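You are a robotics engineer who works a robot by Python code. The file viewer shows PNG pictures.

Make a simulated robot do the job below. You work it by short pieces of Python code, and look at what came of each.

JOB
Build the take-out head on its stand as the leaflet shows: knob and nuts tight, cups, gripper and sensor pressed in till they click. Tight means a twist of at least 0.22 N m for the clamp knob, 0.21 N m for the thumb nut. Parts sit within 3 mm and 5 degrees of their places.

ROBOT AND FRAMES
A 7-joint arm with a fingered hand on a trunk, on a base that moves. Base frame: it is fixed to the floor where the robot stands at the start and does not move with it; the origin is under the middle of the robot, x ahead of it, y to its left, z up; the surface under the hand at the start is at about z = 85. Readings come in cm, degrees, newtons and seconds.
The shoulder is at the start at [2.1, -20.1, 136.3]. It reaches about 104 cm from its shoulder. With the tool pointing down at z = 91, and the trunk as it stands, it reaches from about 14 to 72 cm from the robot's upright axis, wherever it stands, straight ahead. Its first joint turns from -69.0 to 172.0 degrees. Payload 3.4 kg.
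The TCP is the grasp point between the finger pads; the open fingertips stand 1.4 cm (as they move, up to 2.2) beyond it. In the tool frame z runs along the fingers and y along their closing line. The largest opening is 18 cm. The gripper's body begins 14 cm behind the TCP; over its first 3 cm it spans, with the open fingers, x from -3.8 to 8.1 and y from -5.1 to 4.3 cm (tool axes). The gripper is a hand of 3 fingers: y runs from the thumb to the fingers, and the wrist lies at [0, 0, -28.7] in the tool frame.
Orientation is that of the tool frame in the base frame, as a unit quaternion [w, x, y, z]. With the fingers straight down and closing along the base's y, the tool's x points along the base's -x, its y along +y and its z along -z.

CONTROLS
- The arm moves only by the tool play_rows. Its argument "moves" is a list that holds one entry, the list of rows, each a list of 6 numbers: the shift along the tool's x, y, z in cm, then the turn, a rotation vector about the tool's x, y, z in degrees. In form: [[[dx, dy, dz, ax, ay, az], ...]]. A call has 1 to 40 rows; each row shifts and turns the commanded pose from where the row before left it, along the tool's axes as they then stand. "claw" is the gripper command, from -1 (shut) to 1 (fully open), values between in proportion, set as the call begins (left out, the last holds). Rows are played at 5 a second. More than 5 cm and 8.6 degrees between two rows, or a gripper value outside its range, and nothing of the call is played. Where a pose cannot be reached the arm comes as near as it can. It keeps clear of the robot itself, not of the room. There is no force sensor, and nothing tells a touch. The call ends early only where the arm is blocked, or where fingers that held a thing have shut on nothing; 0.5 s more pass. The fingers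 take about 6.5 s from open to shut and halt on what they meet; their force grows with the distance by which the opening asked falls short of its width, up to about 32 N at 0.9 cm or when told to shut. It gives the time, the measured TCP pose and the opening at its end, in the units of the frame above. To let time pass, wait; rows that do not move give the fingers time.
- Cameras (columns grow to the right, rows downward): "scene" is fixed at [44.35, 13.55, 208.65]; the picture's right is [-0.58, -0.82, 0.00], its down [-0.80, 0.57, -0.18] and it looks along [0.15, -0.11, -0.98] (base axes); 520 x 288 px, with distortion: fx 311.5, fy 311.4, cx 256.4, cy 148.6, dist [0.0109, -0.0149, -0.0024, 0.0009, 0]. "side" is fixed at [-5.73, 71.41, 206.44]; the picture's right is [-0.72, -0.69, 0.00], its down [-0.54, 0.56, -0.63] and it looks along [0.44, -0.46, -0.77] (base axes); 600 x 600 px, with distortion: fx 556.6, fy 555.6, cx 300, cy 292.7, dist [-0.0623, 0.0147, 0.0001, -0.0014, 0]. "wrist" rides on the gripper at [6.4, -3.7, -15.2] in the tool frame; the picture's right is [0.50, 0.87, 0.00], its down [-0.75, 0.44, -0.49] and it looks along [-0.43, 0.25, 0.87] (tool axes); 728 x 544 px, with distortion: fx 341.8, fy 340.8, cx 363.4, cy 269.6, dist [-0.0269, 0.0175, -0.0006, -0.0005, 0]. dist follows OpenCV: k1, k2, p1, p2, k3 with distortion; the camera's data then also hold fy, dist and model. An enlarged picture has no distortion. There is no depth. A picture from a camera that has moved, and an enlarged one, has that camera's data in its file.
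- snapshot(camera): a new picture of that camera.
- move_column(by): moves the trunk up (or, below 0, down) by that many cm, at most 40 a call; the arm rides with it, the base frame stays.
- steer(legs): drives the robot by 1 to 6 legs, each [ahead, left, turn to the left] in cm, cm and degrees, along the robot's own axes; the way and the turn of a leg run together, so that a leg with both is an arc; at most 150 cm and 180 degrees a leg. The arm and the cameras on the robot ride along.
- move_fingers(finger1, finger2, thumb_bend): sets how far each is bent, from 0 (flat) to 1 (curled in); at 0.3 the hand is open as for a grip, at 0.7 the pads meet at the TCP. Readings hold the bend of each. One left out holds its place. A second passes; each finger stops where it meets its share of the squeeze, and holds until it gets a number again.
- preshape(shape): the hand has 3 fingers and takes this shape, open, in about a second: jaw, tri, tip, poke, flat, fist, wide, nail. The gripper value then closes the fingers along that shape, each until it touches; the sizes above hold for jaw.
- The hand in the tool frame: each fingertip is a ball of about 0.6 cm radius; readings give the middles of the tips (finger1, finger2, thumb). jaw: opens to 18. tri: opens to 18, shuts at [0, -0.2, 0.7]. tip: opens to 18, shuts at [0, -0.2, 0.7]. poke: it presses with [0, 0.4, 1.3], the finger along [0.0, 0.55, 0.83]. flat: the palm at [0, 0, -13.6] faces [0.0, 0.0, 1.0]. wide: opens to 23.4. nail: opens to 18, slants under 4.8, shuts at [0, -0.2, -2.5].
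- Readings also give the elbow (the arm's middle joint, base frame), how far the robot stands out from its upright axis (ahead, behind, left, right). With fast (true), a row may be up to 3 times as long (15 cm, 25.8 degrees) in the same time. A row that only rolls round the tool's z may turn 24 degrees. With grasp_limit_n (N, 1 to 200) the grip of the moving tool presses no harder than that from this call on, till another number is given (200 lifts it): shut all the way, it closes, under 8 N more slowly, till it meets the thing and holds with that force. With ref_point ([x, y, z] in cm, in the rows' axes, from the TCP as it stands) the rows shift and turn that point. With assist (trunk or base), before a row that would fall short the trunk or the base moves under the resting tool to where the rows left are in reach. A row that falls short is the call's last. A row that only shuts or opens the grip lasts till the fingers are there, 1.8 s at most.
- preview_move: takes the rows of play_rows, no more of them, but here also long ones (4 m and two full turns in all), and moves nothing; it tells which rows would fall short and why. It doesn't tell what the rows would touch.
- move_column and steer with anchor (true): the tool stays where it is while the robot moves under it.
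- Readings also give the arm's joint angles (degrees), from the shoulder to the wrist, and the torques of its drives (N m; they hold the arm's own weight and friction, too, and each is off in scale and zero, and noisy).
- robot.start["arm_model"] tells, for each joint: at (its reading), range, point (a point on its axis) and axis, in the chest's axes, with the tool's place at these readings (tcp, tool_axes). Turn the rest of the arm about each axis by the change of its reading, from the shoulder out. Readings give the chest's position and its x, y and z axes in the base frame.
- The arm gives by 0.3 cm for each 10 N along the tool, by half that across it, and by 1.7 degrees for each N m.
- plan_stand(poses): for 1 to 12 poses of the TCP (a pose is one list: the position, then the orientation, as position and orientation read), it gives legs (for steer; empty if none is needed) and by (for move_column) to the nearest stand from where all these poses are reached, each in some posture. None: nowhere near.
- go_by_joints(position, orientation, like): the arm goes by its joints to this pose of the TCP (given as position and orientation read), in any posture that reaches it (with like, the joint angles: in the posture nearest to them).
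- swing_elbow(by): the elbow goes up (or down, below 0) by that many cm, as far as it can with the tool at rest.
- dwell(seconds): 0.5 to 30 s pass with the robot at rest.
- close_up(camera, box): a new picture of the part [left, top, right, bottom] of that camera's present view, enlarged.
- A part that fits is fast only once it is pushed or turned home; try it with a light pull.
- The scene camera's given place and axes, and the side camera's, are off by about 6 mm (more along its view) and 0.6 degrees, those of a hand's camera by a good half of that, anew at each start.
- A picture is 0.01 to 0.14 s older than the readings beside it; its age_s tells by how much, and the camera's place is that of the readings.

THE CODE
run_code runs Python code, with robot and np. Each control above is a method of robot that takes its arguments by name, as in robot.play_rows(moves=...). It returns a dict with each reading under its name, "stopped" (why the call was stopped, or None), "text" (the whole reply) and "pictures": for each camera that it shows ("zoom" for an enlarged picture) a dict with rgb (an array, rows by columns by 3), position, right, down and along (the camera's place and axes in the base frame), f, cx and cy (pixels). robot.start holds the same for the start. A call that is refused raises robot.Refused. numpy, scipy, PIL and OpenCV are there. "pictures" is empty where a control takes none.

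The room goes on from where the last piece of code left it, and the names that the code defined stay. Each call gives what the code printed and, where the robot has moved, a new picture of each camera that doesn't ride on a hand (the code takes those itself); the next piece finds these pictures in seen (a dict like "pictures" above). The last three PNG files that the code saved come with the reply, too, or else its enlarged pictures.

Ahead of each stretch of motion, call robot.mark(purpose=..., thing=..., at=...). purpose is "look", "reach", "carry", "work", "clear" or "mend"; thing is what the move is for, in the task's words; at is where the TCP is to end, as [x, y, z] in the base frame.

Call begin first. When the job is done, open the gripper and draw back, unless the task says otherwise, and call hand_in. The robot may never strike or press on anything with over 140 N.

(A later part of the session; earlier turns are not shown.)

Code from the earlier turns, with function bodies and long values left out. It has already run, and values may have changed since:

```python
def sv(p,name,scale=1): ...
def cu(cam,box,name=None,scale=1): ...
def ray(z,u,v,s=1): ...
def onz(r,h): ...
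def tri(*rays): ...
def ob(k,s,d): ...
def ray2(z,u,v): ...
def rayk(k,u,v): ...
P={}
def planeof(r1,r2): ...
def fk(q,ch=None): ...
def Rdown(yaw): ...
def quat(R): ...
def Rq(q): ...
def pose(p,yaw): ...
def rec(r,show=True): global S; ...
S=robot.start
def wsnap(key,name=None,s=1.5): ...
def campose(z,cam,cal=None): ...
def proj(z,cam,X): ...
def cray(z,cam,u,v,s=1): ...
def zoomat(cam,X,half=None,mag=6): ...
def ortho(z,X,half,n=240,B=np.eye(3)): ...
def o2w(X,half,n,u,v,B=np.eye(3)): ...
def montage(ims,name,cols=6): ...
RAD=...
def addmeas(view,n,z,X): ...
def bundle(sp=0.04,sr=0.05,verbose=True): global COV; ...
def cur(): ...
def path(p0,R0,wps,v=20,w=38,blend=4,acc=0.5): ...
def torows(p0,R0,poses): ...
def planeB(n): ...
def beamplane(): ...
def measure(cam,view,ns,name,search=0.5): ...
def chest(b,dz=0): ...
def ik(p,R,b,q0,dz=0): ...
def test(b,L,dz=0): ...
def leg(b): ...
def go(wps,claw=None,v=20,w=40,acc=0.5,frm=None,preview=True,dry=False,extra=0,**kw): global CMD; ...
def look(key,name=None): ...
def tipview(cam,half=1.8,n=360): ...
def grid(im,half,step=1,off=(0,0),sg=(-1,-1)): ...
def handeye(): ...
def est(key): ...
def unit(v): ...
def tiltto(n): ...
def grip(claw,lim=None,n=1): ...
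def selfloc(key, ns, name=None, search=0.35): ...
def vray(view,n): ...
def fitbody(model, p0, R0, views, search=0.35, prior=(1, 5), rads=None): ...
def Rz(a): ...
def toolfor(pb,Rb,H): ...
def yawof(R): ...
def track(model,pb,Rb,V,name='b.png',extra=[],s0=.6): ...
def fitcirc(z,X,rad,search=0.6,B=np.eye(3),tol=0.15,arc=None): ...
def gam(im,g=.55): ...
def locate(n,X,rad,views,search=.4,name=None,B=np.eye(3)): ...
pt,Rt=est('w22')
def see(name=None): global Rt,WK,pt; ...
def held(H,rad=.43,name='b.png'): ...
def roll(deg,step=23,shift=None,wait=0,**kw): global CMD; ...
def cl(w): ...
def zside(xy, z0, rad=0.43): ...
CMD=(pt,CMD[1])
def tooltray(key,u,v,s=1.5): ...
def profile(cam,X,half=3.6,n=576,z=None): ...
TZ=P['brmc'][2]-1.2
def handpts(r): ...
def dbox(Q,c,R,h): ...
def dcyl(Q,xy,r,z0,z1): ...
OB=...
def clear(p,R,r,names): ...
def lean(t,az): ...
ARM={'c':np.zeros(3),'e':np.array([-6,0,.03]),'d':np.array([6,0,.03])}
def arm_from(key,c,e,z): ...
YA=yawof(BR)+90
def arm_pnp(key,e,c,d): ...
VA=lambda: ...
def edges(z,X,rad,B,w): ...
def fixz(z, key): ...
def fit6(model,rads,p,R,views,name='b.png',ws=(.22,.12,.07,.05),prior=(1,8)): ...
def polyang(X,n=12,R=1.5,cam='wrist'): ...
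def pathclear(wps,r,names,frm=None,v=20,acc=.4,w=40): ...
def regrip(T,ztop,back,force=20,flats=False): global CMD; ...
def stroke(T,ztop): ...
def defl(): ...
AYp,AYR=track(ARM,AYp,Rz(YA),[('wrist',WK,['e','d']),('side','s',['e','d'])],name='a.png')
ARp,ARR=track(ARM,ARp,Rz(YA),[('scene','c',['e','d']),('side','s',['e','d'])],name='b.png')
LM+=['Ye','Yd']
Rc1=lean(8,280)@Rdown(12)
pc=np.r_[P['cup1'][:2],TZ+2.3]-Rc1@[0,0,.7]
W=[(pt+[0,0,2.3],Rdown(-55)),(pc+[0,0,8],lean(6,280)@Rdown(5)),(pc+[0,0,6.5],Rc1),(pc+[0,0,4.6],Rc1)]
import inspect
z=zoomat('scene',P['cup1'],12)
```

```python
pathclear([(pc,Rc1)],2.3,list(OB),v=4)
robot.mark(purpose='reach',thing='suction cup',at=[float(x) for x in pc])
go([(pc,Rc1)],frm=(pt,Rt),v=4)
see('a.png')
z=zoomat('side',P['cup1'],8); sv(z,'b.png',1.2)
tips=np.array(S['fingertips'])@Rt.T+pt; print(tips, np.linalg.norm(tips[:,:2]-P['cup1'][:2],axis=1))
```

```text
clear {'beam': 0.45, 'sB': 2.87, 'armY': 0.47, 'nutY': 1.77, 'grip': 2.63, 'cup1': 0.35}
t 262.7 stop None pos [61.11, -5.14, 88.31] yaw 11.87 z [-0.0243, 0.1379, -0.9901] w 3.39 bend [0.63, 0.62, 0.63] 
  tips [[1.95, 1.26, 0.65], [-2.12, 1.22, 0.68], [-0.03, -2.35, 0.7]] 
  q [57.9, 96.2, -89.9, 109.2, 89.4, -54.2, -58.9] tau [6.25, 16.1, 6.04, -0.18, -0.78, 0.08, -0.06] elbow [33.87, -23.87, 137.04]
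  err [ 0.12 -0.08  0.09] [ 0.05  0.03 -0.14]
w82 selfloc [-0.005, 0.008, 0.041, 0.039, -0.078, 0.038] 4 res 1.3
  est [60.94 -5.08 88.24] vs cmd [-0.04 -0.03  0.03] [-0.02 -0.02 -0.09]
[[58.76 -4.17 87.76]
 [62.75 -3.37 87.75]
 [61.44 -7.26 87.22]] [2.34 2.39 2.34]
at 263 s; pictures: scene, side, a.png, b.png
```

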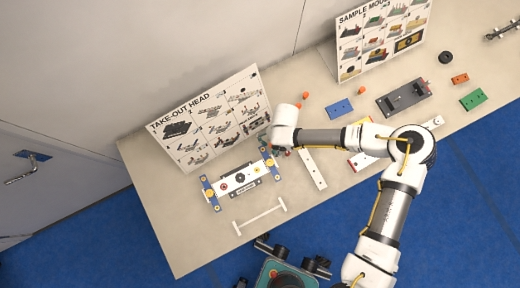

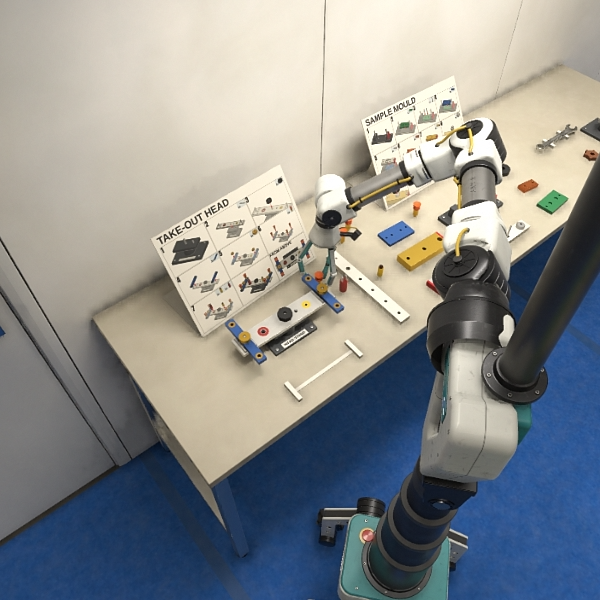

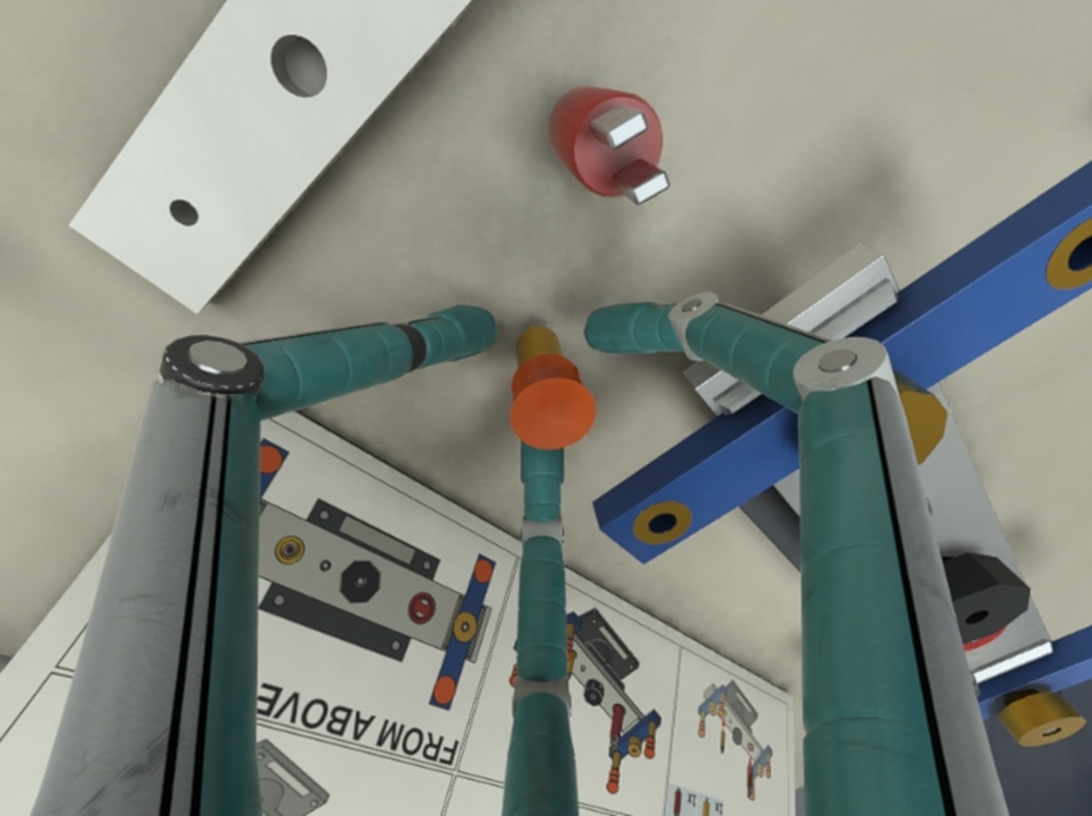

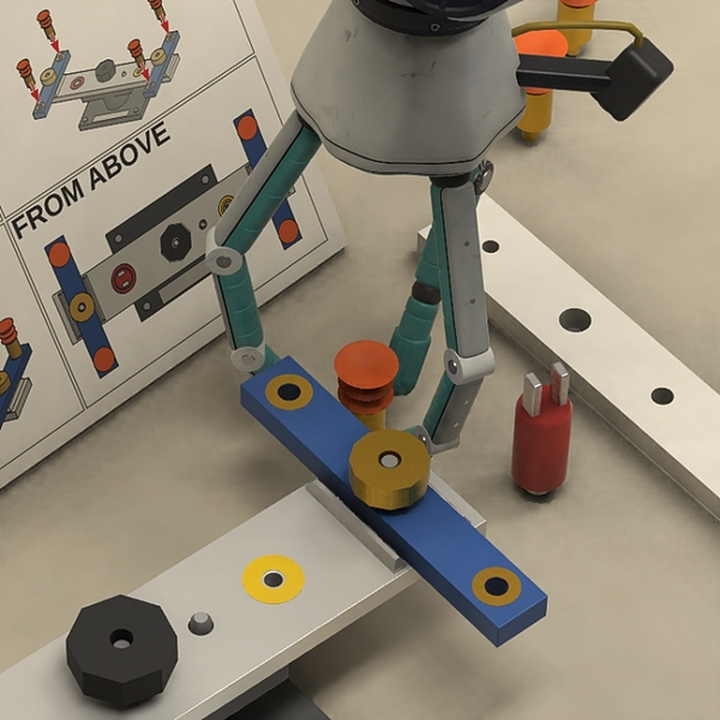

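```python
LM.remove('cup1')
grip(cl(0.7),15,n=2)
see('a.png')
CUP={'top':np.array([0,0,5.42])}; CR={'top':1.255}
cp,cR=fit6({'top':np.zeros(3)},CR,P['cup1'].copy(),np.eye(3),[('wrist',WK,['top']),('side','s',['top'])],'c.png')
z=zoomat('side',P['cup1'],6); sv(z,'b.png',1.2)
tips=np.array(S['fingertips'])@Rt.T+pt; print(tips, np.linalg.norm(tips[:,:2]-P['cup1'][:2],axis=1))
```

```text
t 263.8 stop None pos [61.11, -5.17, 88.29] yaw 11.87 z [-0.0243, 0.1379, -0.9901] w 1.52 bend [0.68, 0.68, 0.67] 
  tips [[0.93, 0.67, 0.6], [-1.02, 0.6, 0.62], [-0.01, -1.05, 0.61]] 
  q [57.9, 96.3, -89.9, 109.2, 89.3, -54.2, -58.9] tau [6.52, 16.56, 6.06, -0.19, -0.73, 0.06, 0.01] elbow [33.87, -23.87, 137.04]
w83 selfloc [-0.014, -0.004, 0.038, 0.028, -0.062, 0.041] 3 res 1.0
  est [60.95 -5.12 88.22] vs cmd [-0.04 -0.06  0.  ] [-0.02 -0.03 -0.09]
fit6 [60.86 -5.14 90.7 ] yaw -0.02 n [-0.0135, -0.0573, 0.9983] med 0.66 [('top', 60), ('top', 59)]
[[59.88 -4.58 87.71]
 [61.81 -4.24 87.69]
 [61.16 -6.05 87.47]] [1.15 1.1  1.11]
at 264 s; pictures: scene, side, a.png, c.png, b.png
```

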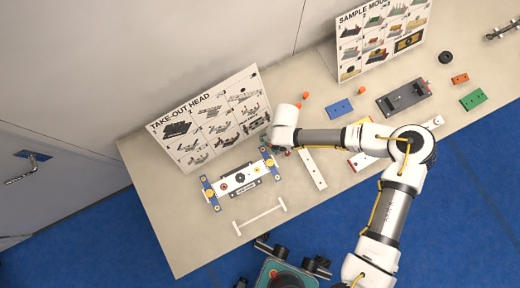

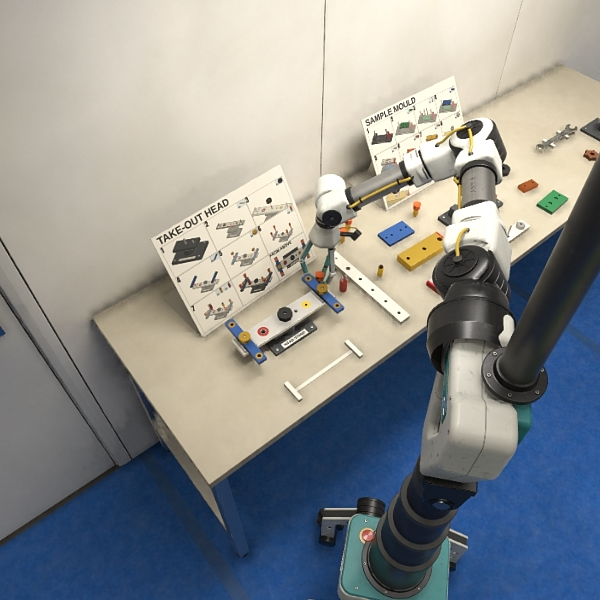

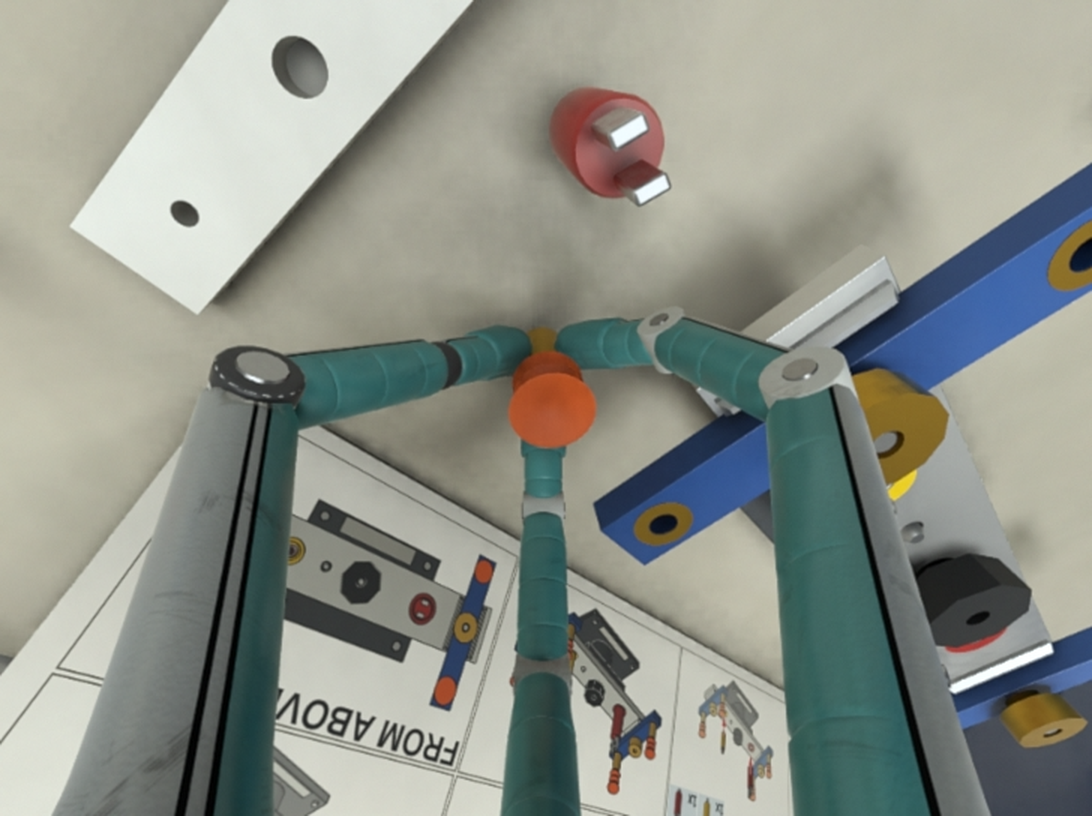

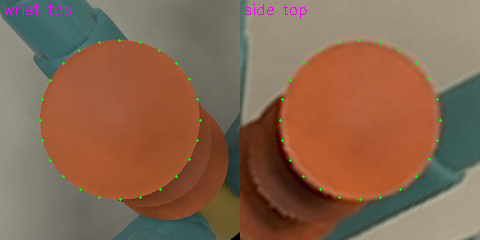

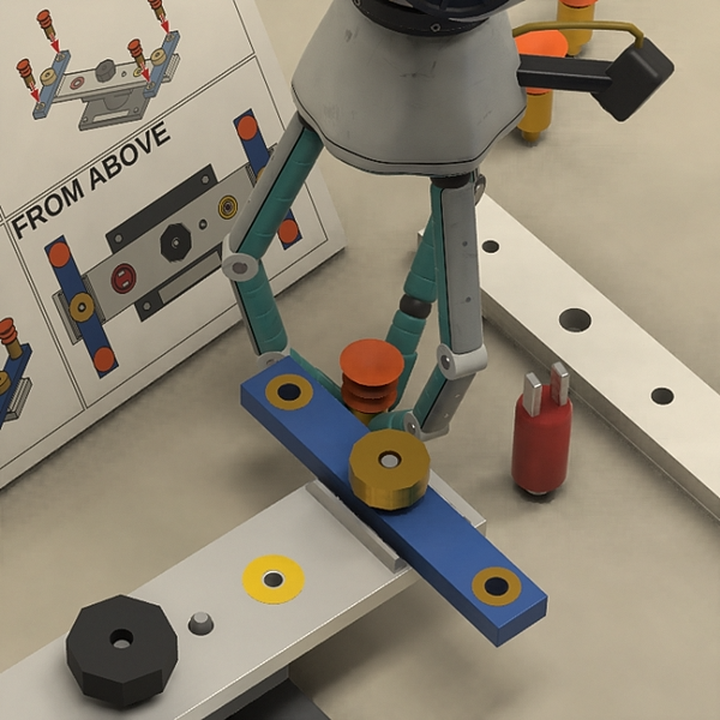

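```python
def inhand(top,n,L):
    return (Rt.T@(top-n*L-pt), Rt.T@n)   # stem tip and axis in tool axes
def poseat(X,yaw,Hc):
    R0=Rdown(yaw); R=tiltto(R0@Hc[1]).T@R0; return np.array(X,float)-R@Hc[0],R
Hc=inhand(cp,cR[:,2],5.42); print(Hc)
p2,R2=poseat(P['Yd']+[0,0,.7],42,Hc)
p1=np.r_[pt[:2],p2[2]+.7]
wps=[(p1,Rt),(p2+[0,0,.5],R2),(p2,R2)]
pathclear(wps,1.1,[n for n in OB if n!='cup1'],v=12)
for p,R in path(pt,Rt,wps,12,40,acc=.4): print(p+R@Hc[0])
go(wps,frm=(pt,Rt),v=12,acc=.4,dry=True)
```

```text
(array([-0.04, -0.13,  2.94]), array([ 0.02,  0.09, -1.  ]))
clear {'beam': 0.65, 'armY': 0.53, 'nutY': 2.13, 'grip': 2.62}
[60.94 -4.83 85.85]
[60.94 -4.83 87.49]
[60.94 -4.83 89.87]
[60.94 -4.81 92.09]
[60.95 -4.42 93.49]
[60.98 -3.56 93.8 ]
[61.02 -2.53 93.75]
[61.08 -1.48 93.64]
[61.11 -0.87 93.38]
[61.12 -0.73 93.16]
10 every row is in reach
fingertips at the last pose, as now bent (base frame): [[60.1, -1.0, 95.6], [61.6, 0.4, 95.6], [61.9, -1.5, 95.5]]
at 264 s; pictures: scene, side
```

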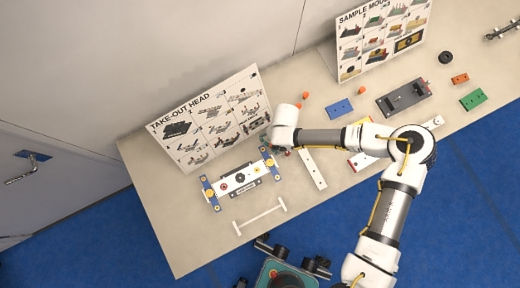

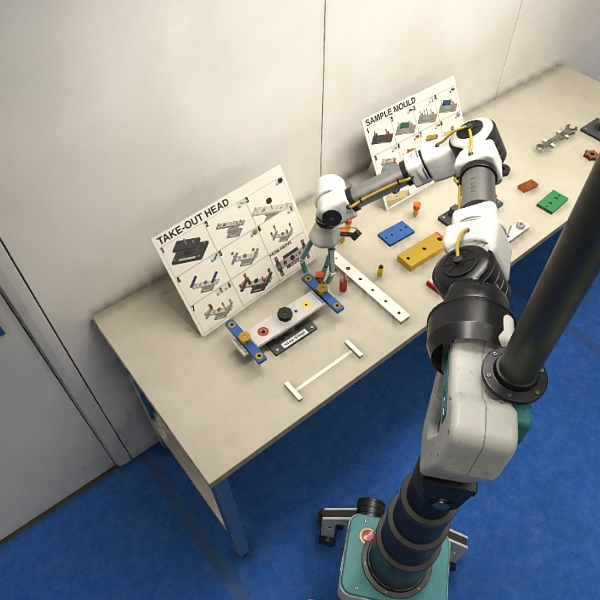

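```python
robot.mark(purpose='carry',thing='suction cup',at=[float(x) for x in p2-[0,0,1.7]])
go(wps,frm=(pt,Rt),v=12,acc=.4)
LM.remove('Yd')
see('a.png')
n=Rt@Hc[1]
cp,cR=fit6({'top':np.zeros(3)},CR,pt+Rt@Hc[0]+n*5.42,tiltto(n),[('wrist',WK,['top']),('side','s',['top'])],'c.png')
print('tip',cp-5.42*cR[:,2],P['Yd'],inhand(cp,cR[:,2],5.42))
montage([('side',profile('side',P['Yd']+[0,0,2.5],4)),('wrist',profile('wrist',P['Yd']+[0,0,2.5],4))],'b.png')
```

```text
t 266.6 stop None pos [61.32, -0.75, 96.18] yaw 41.83 z [-0.0719, 0.0538, -0.996] w 1.51 bend [0.68, 0.68, 0.67] 
  tips [[0.93, 0.67, 0.6], [-1.02, 0.6, 0.62], [-0.01, -1.05, 0.61]] 
  q [64.4, 94.3, -82.1, 114.8, 89.2, -73.3, -80.0] tau [8.41, 12.27, 6.97, -0.25, -0.74, -0.06, 0.01] elbow [35.0, -23.11, 136.5]
  err [0.1  0.05 0.08] [ 0.18  0.01 -0.13]
w84 selfloc [0.085, 0.018, 0.011, 0.057, 0.03, -0.134] 6 res 2.8
  est [61.25 -0.68 96.14] vs cmd [0.03 0.13 0.04] [0.1  0.09 0.06]
fit6 [61.15 -0.59 98.61] yaw 0.00 n [0.0023, -0.009, 1.0] med 0.62 [('top', 60), ('top', 48)]
tip [61.13 -0.55 93.19] [61.12 -0.73 92.46] (array([-0.06, -0.09,  2.96]), array([ 0.02,  0.08, -1.  ]))
at 267 s; pictures: scene, side, a.png, c.png, b.png
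```

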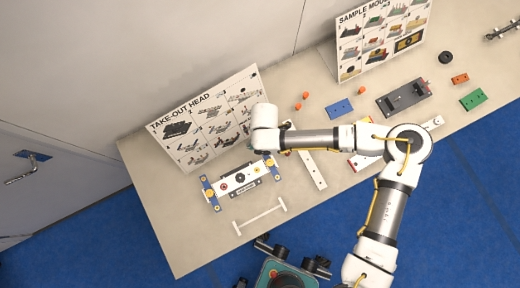

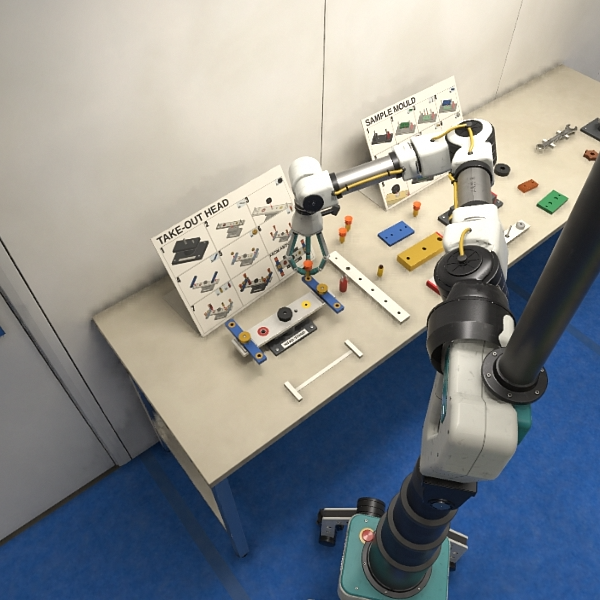

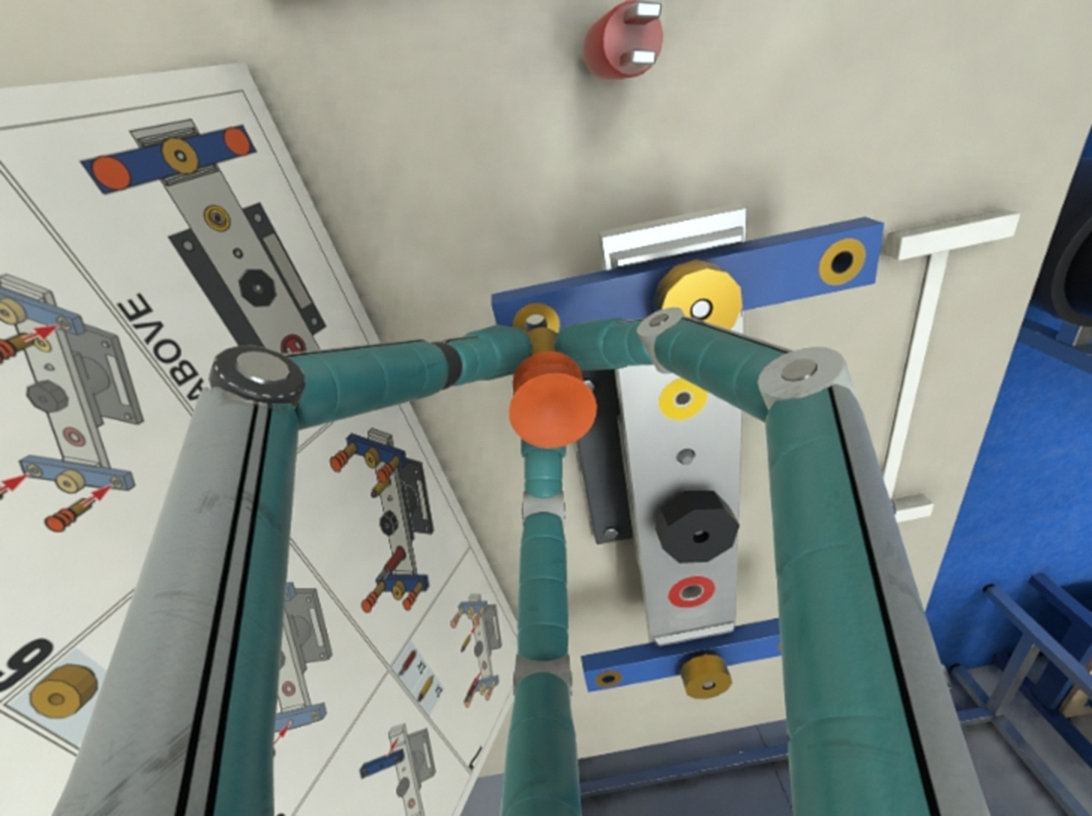

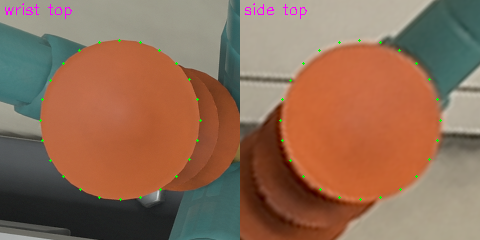

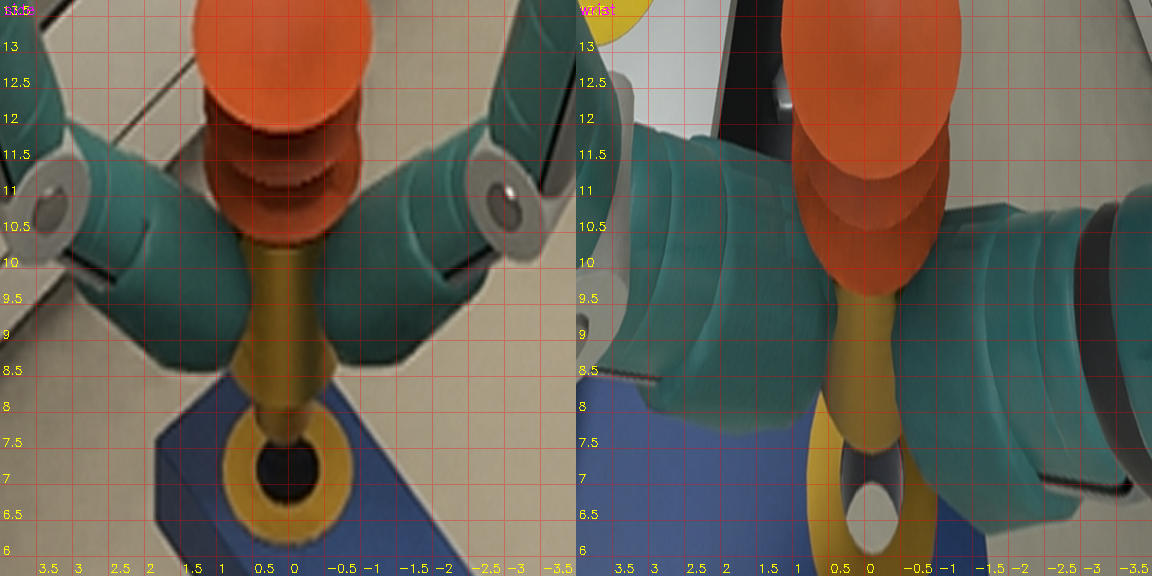

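```python
H2=inhand(cp,cR[:,2],5.42); Hc=((Hc[0]+H2[0])/2,unit(Hc[1]+H2[1]))
def cupnow(sock,name='b.png',L=5.42,rads=CR):
    global cp,cR
    n=Rt@Hc[1]
    cp,cR=fit6({'top':np.zeros(3)},rads,pt+Rt@Hc[0]+n*L,tiltto(n),[('wrist',WK,['top']),('side','s',['top'])],'c.png',ws=(.35,.22,.12,.07,.05))
    print('tip-sock',cp-L*cR[:,2]-P[sock],'top-sock',cp-P[sock],inhand(cp,cR[:,2],L))
    montage([('side',profile('side',P[sock]+[0,0,2],4)),('wrist',profile('wrist',P[sock]+[0,0,2],4))],name)
pin=P['Yd']-Rt@Hc[0]
go([(pin+[0,0,.3],Rt),(pin-[0,0,.6],Rt)],frm=(pt,Rt),v=1.5,acc=.2)
see(); cupnow('Yd')
```

```text
t 268.2 stop None pos [61.31, -0.94, 94.88] yaw 41.83 z [-0.0719, 0.0538, -0.996] w 1.48 bend [0.68, 0.68, 0.67] 
  tips [[0.93, 0.67, 0.6], [-1.02, 0.6, 0.62], [-0.01, -1.05, 0.61]] 
  q [63.3, 93.9, -83.0, 114.3, 88.4, -71.4, -80.1] tau [7.32, 13.1, 6.33, -0.16, -0.87, 0.02, -0.05] elbow [34.98, -22.89, 136.2]
  err [ 0.08 -0.1   0.07] [ 0.09 -0.08 -0.19]
w85 selfloc [-0.008, -0.004, 0.041, 0.049, -0.007, -0.207] 6 res 3.4
  est [61.21 -0.85 94.86] vs cmd [-0.01 -0.02  0.06] [-0.01 -0.07 -0.03]
fit6 [61.1  -0.75 97.32] yaw -0.01 n [-0.0049, -0.0018, 1.0] med 0.82 [('top', 60), ('top', 59)]
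tip-sock [ 0.01 -0.01 -0.56] top-sock [-0.02 -0.02  4.86] (array([-0.07, -0.12,  2.96]), array([ 0.02,  0.09, -1.  ]))
at 268 s; pictures: scene, side, c.png, b.png
```

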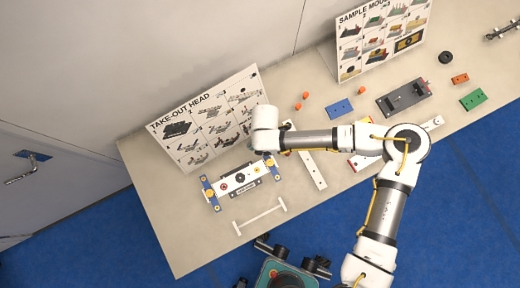

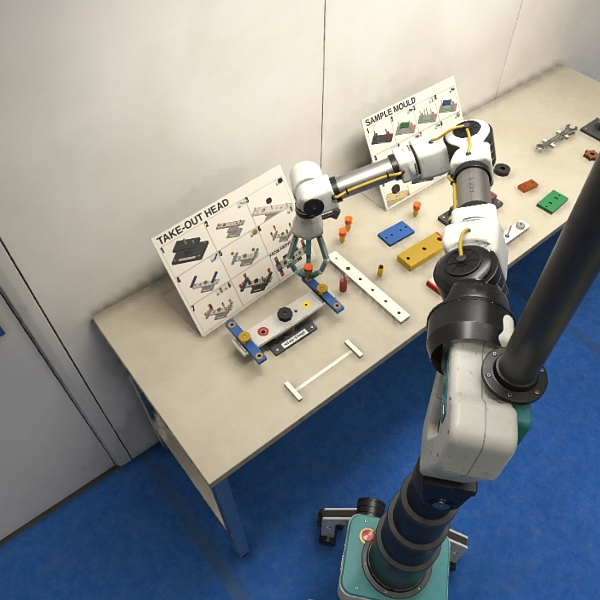

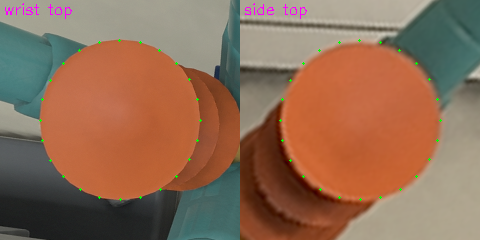

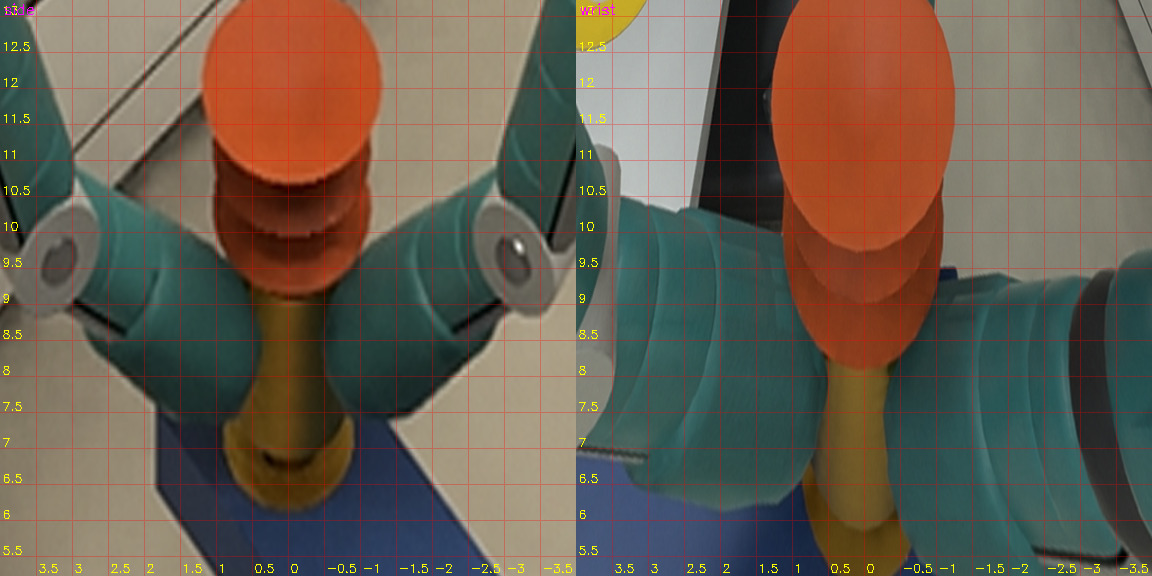

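```python
robot.mark(purpose='work',thing='suction cup',at=[float(x) for x in pin-[0,0,1.0]])
tau0=np.array(S['joint torques'])
go([(pin-[0,0,1.7],CMD[1])],v=1.2,acc=.2,claw=cl(0.6),grasp_limit_n=30)
see(); cupnow('Yd'); print(np.array(S['joint torques'])-tau0)
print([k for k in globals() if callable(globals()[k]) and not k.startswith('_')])
```

```text
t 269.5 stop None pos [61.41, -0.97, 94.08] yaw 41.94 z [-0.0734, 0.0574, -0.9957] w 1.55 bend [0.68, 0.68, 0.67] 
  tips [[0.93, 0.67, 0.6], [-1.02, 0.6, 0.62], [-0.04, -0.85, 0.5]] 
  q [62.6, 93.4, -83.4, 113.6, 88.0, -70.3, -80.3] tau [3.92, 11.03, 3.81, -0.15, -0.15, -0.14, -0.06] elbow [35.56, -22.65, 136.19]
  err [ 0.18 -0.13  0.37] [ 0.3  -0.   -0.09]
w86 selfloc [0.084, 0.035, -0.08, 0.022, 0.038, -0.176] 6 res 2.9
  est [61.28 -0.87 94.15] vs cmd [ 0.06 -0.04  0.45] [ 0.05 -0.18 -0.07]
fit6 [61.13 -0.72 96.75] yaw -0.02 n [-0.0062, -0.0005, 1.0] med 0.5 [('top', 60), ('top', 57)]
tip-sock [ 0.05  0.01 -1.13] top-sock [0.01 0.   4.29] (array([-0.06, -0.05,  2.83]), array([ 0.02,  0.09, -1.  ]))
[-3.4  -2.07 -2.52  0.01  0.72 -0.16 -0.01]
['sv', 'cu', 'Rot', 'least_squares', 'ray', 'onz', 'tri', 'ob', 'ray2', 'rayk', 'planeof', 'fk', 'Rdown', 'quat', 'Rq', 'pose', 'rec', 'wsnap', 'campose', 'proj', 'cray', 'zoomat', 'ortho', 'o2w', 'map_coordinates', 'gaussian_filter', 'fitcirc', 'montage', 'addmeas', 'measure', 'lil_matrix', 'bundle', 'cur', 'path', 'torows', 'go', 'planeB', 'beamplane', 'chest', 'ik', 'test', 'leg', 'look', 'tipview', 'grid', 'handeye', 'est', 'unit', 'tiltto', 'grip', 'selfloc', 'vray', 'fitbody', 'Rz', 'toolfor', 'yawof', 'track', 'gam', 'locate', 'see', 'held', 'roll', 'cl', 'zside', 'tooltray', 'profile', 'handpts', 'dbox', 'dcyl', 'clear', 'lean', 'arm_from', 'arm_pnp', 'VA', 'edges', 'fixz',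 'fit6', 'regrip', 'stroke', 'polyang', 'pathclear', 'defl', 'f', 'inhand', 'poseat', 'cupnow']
at 270 s; pictures: scene, side, c.png, b.png
```

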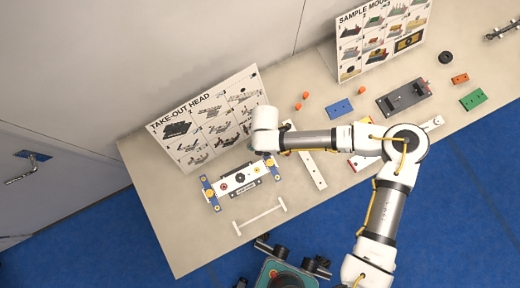

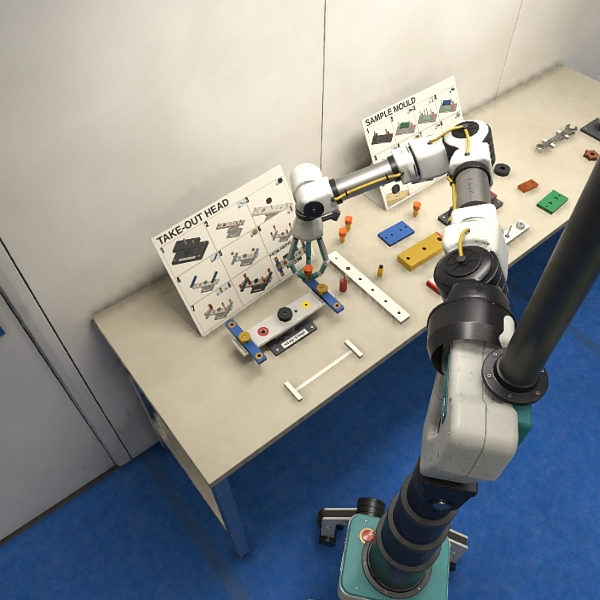

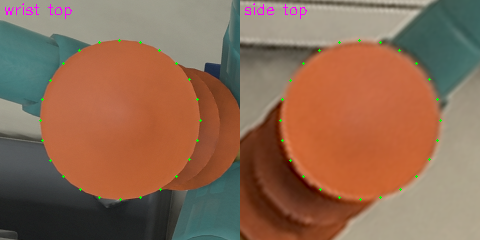

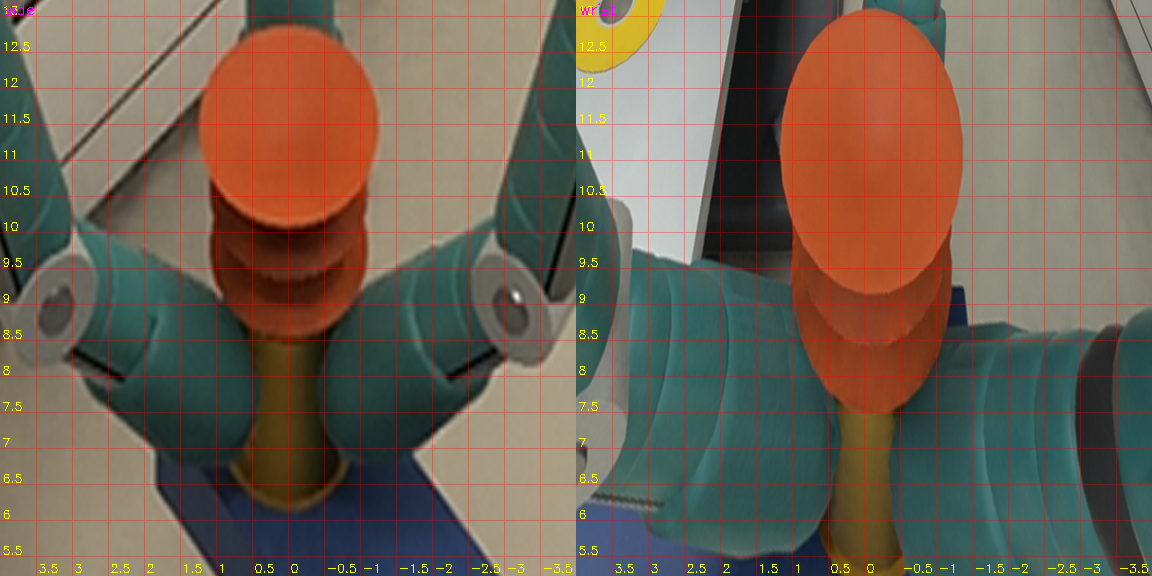

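```python
go([(pin-[0,0,.85],CMD[1])],v=1.5,acc=.2)
see(); cupnow('Yd'); print(np.array(S['joint torques'])-tau0)
```

```text
t 270.5 stop None pos [61.3, -0.85, 94.41] yaw 41.94 z [-0.0745, 0.0548, -0.9957] w 1.55 bend [0.68, 0.68, 0.67] 
  tips [[0.93, 0.67, 0.6], [-1.02, 0.6, 0.62], [-0.04, -0.85, 0.5]] 
  q [62.7, 93.6, -83.1, 113.9, 88.2, -70.7, -80.2] tau [9.45, 16.44, 7.38, 0.34, -0.82, -0.57, 0.08] elbow [35.19, -22.56, 136.23]
  err [ 0.07 -0.01 -0.15] [ 0.15  0.07 -0.08]
w87 selfloc [-0.085, -0.033, 0.017, 0.072, -0.038, -0.158] 6 res 3.2
  est [61.27 -0.87 94.25] vs cmd [ 0.04 -0.04 -0.31] [ 0.04  0.08 -0.01]
fit6 [61.13 -0.72 96.75] yaw -0.01 n [-0.0052, 0.0008, 1.0] med 0.41 [('top', 60), ('top', 60)]
tip-sock [ 0.04 -0.   -1.13] top-sock [0.01 0.   4.29] (array([-0.07, -0.08,  2.92]), array([ 0.02,  0.09, -1.  ]))
[ 2.13  3.34  1.05  0.5   0.05 -0.59  0.13]
at 270 s; pictures: scene, side, c.png, b.png
```

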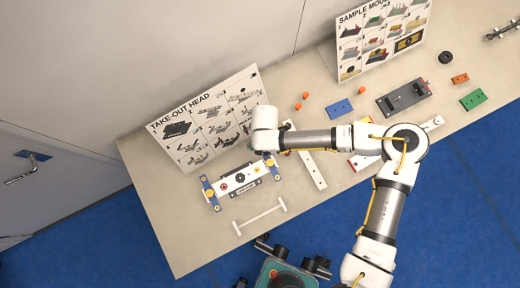

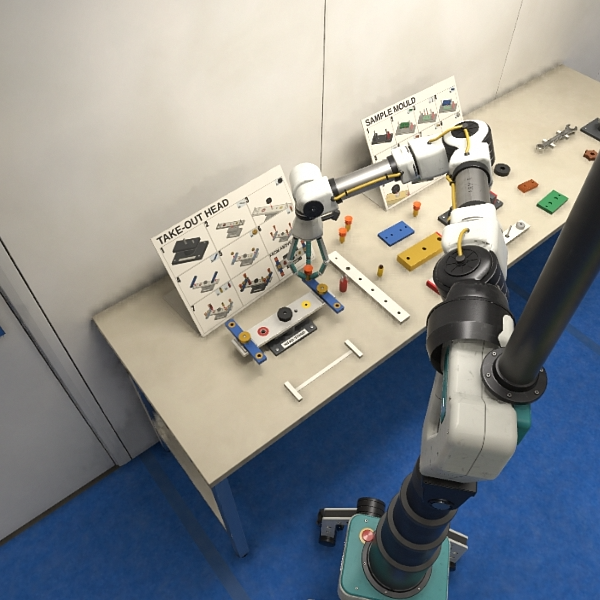

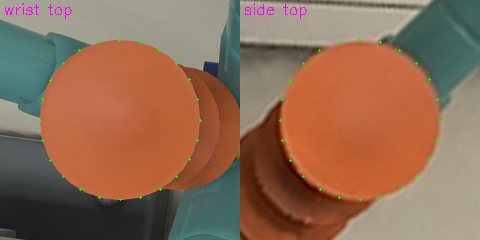

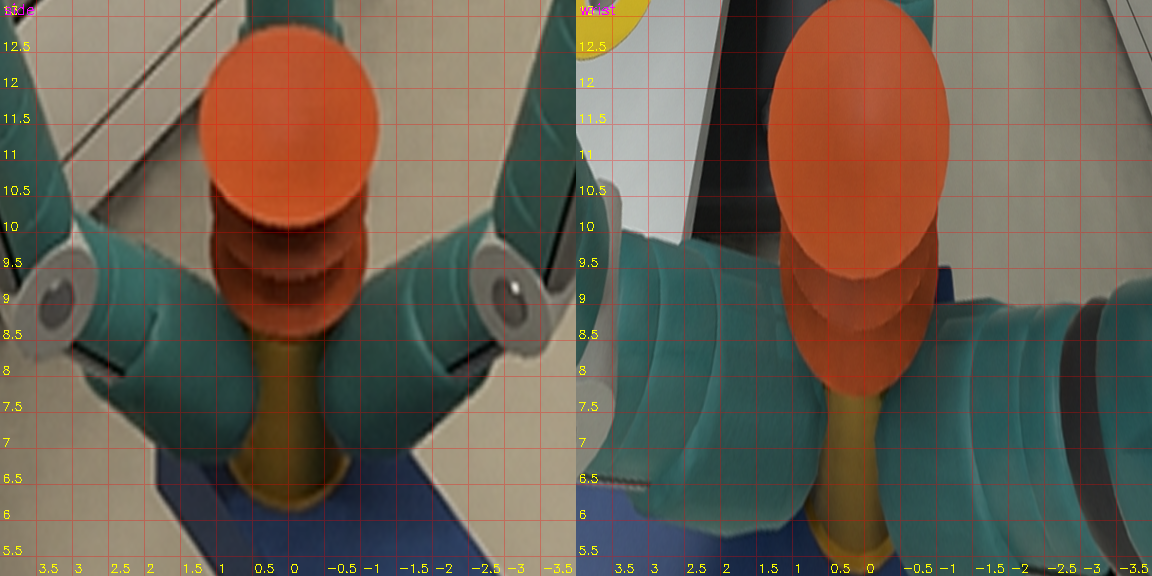

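```python
P['cup1']=cp.copy(); LM.append('cup1')
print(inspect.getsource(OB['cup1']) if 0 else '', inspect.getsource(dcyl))
def cupob(n): return lambda Q: np.minimum(dcyl(Q,P[n],1.27,P[n][2]-2.05,P[n][2]),dcyl(Q,P[n],.8,P[n][2]-5.42,P[n][2]))
print(OB['cup2'](np.array([[67.7,-22.79,92.],[70,-22.79,87.]])), OB['cup1'](np.array([[61.1,-.7,98.]])))
for y in (62,70,82): print(y,clear(np.r_[P['cup2'][:2],TZ+3.05],Rdown(y),2.4,['cup2','cup3','rack']))
```

```text
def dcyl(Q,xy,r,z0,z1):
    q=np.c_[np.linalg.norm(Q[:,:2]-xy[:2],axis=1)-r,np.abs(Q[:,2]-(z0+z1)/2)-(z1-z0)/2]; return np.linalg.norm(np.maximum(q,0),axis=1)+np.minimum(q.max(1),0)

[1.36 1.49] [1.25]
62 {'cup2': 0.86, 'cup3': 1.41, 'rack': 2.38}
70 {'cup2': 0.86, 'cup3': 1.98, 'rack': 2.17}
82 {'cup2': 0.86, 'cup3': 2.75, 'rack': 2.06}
at 270 s; pictures: none, as the robot has not moved
```

```python
robot.mark(purpose='clear',thing='suction cup',at=[float(x) for x in CMD[0]+[0,0,5]])
grip(cl(3.6),n=1)
pc=np.r_[P['cup2'][:2],TZ+3.05]; Rc=Rdown(62)
p0,R0=CMD
wps=[(p0+[0,0,5.5],R0),(p0+[2,-7,5.5],Rdown(48)),(pc+[0,0,7],Rc),(pc+[0,0,4],Rc)]
assert pathclear(wps,2.4,list(OB),frm=CMD,v=[12,20,20,10],acc=.4)>.5
robot.mark(purpose='reach',thing='suction cup',at=[float(x) for x in pc])
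go(wps,v=[12,20,20,10],acc=.4)
see('a.png')
X,ims=locate('_c',P['cup2'],1.255,[('wrist',WK),('side','s')],name='b.png'); print(P['cup2'])
```

```text
t 271.9 stop None pos [61.29, -0.86, 94.45] yaw 41.93 z [-0.0731, 0.0511, -0.996] w 3.65 bend [0.62, 0.62, 0.62] 
  tips [[1.94, 1.2, 0.71], [-2.1, 1.2, 0.74], [0.02, -2.39, 0.69]] 
  q [62.8, 93.7, -82.9, 114.1, 88.3, -71.0, -80.1] tau [7.62, 12.91, 6.56, -0.29, -0.79, 0.03, -0.05] elbow [35.28, -23.04, 136.26]
clear {'beam': 2.05, 'sB': 2.37, 'armY': 0.85, 'nutY': 1.32, 'cup1': 0.33, 'cup2': 0.8, 'cup3': 2.24}
Traceback (most recent call last):
  File "code93", line 6, in <module>
    assert pathclear(wps,2.4,list(OB),frm=CMD,v=[12,20,20,10],acc=.4)>.5
           ^^^^^^^^^^^^^^^^^^^^^^^^^^^^^^^^^^^^^^^^^^^^^^^^^^^^^^^^^^^^^
AssertionError
at 272 s; pictures: scene, side
```

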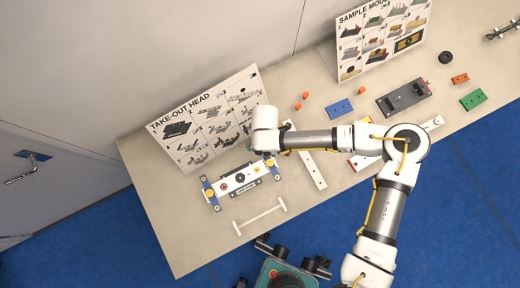

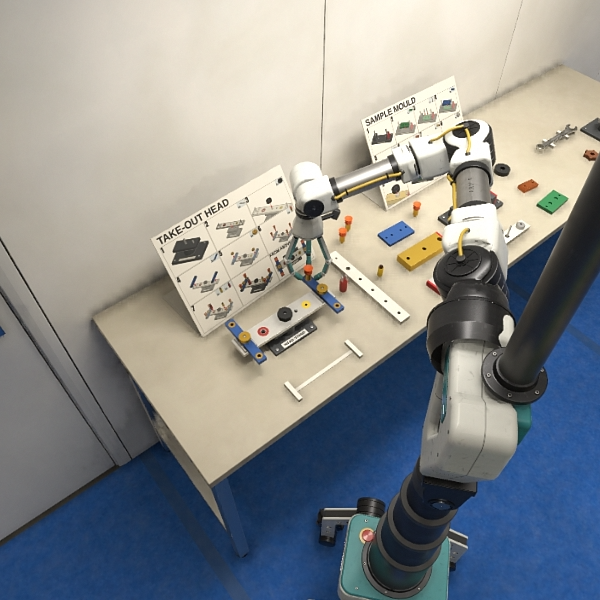

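```python
ln=unit(np.cross(np.array([71.4-69,29.3+12.5,0]),np.array([15,-.9,26.3]))); ln=-ln if ln[0]>0 else ln
OB['leaf']=lambda Q: np.where(Q[:,1]>-16,(Q-np.array([69,-12.5,TZ]))@ln,99)
assert pathclear(wps,2.8,list(OB),frm=CMD,v=[10,20,20,10],acc=.4)>.5
robot.mark(purpose='reach',thing='suction cup',at=[float(x) for x in pc])
go(wps,v=[10,20,20,10],acc=.4,claw=cl(4.4))
see('a.png')
X,ims=locate('_c',P['cup2'],1.255,[('wrist',WK),('side','s')],name='b.png'); print(P['cup2'])
```

```text
clear {'beam': 1.92, 'sB': 2.14, 'armY': 0.97, 'nutY': 1.08, 'cup1': 0.81, 'cup2': 1.13, 'cup3': 2.1}
t 275.8 stop None pos [67.77, -22.78, 92.3] yaw 62.26 z [0.001, -0.0017, -1.0] w 4.46 bend [0.6, 0.6, 0.6] 
  tips [[2.5, 1.46, 0.7], [-2.53, 1.39, 0.79], [0.02, -2.83, 0.7]] 
  q [62.1, 96.5, -88.5, 85.5, 95.1, -63.9, -132.4] tau [6.61, 17.29, 6.36, -1.1, -0.96, -0.02, 0.05] elbow [33.62, -23.39, 136.97]
  err [0.06 0.02 0.03] [-0.1  -0.06  0.26]
w88 selfloc [0.019, -0.014, 0.092, 0.115, 0.007, -0.038] 6 res 1.9
  est [ 67.71 -22.87  92.28] vs cmd [ 0.01 -0.07  0.01] [-0.25  0.    0.26]
_c [ 67.71 -22.8   90.64] [0.0019063288462158913, 0.001906328846251498]
[ 67.71 -22.8   90.64]
at 276 s; pictures: scene, side, a.png, b.png
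```

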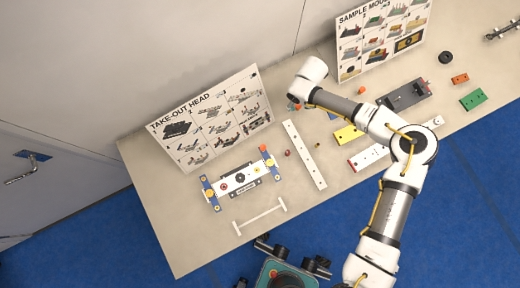

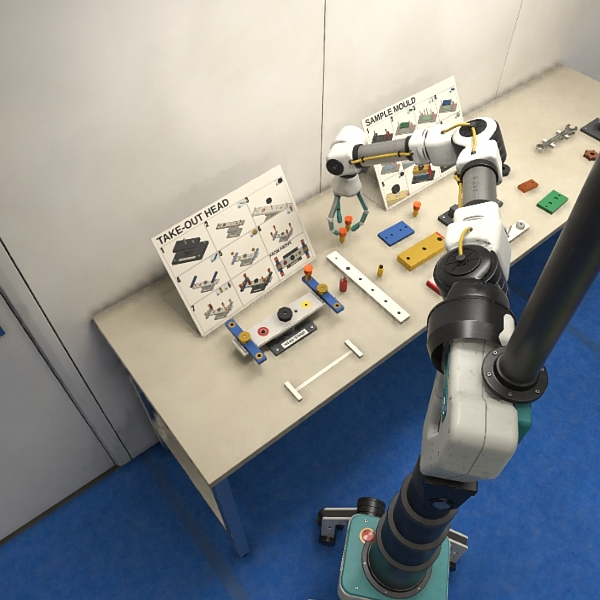

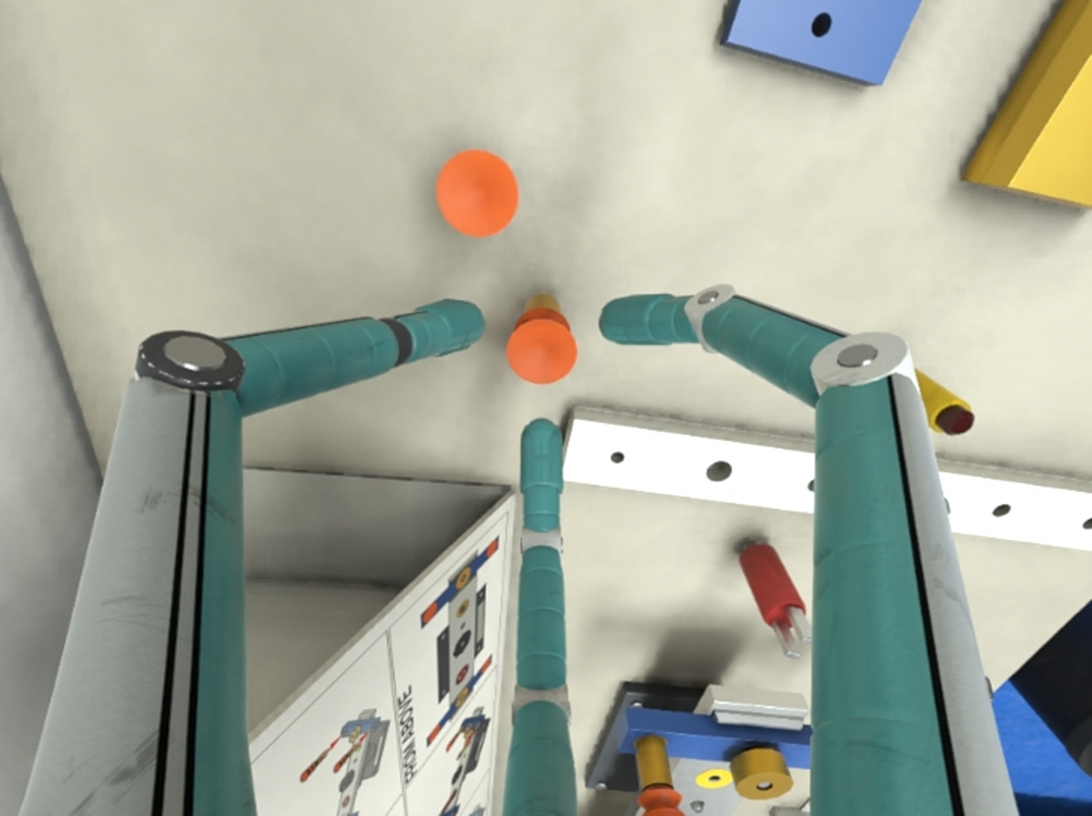

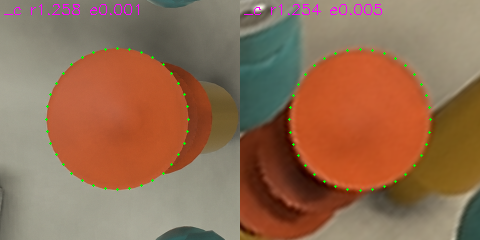

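```python
def pickcup(n):
    global Hc,cp,cR
    go([(pc,Rc)],frm=(pt,Rt),v=6,acc=.4,claw=cl(3.8))
    see(); print('off',pt-pc); assert np.linalg.norm((pt-pc)[:2])<.15
    if n in LM: LM.remove(n)
    grip(cl(0.7),15,n=1)
    see('a.png')
    cp,cR=fit6({'top':np.zeros(3)},CR,P[n].copy(),np.eye(3),[('wrist',WK,['top']),('side','s',['top'])],'c.png',ws=(.35,.22,.12,.07,.05))
    Hc=inhand(cp,cR[:,2],5.42); print(Hc)
pickcup('cup2')
```

```text
t 277.4 stop None pos [67.88, -22.82, 88.43] yaw 61.69 z [0.001, -0.0017, -1.0] w 3.89 bend [0.61, 0.62, 0.61] 
  tips [[2.18, 1.32, 0.76], [-2.24, 1.2, 0.72], [-0.07, -2.53, 0.75]] 
  q [59.3, 93.6, -90.9, 82.5, 96.3, -58.8, -132.6] tau [6.25, 17.82, 5.96, -1.5, -0.92, 0.03, 0.03] elbow [35.39, -22.88, 136.13]
  err [ 0.17 -0.02  0.16] [-0.1  -0.06 -0.31]
w89 selfloc [0.244, -0.119, -0.099, 0.022, 0.049, 0.011] 5 res 4.1
  est [ 67.69 -22.87  88.43] vs cmd [-0.02 -0.07  0.16] [-0.05  0.07 -0.22]
off [-0.02 -0.07  0.16]
t 278.3 stop None pos [67.9, -22.78, 88.43] yaw 61.75 z [0.001, -0.0017, -1.0] w 1.71 bend [0.68, 0.68, 0.66] 
  tips [[1.04, 0.58, 0.61], [-0.91, 0.59, 0.57], [-0.04, -1.21, 0.63]] 
  q [59.3, 93.6, -90.9, 82.5, 96.2, -58.8, -132.5] tau [6.73, 18.65, 6.0, -1.51, -0.81, 0.03, 0.02] elbow [35.39, -22.88, 136.13]
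w90 selfloc [0.232, -0.119, -0.083, 0.015, 0.058, 0.015] 4 res 3.9
  est [ 67.72 -22.83  88.42] vs cmd [ 0.01 -0.03  0.14] [-0.06  0.06 -0.2 ]
fit6 [ 67.75 -22.81  90.77] yaw -0.00 n [0.0095, 0.0105, 0.9999] med 0.56 [('top', 59), ('top', 59)]
(array([ 0.03, -0.01,  3.07]), array([-0.01, -0.  , -1.  ]))
at 278 s; pictures: scene, side, a.png, c.png
```

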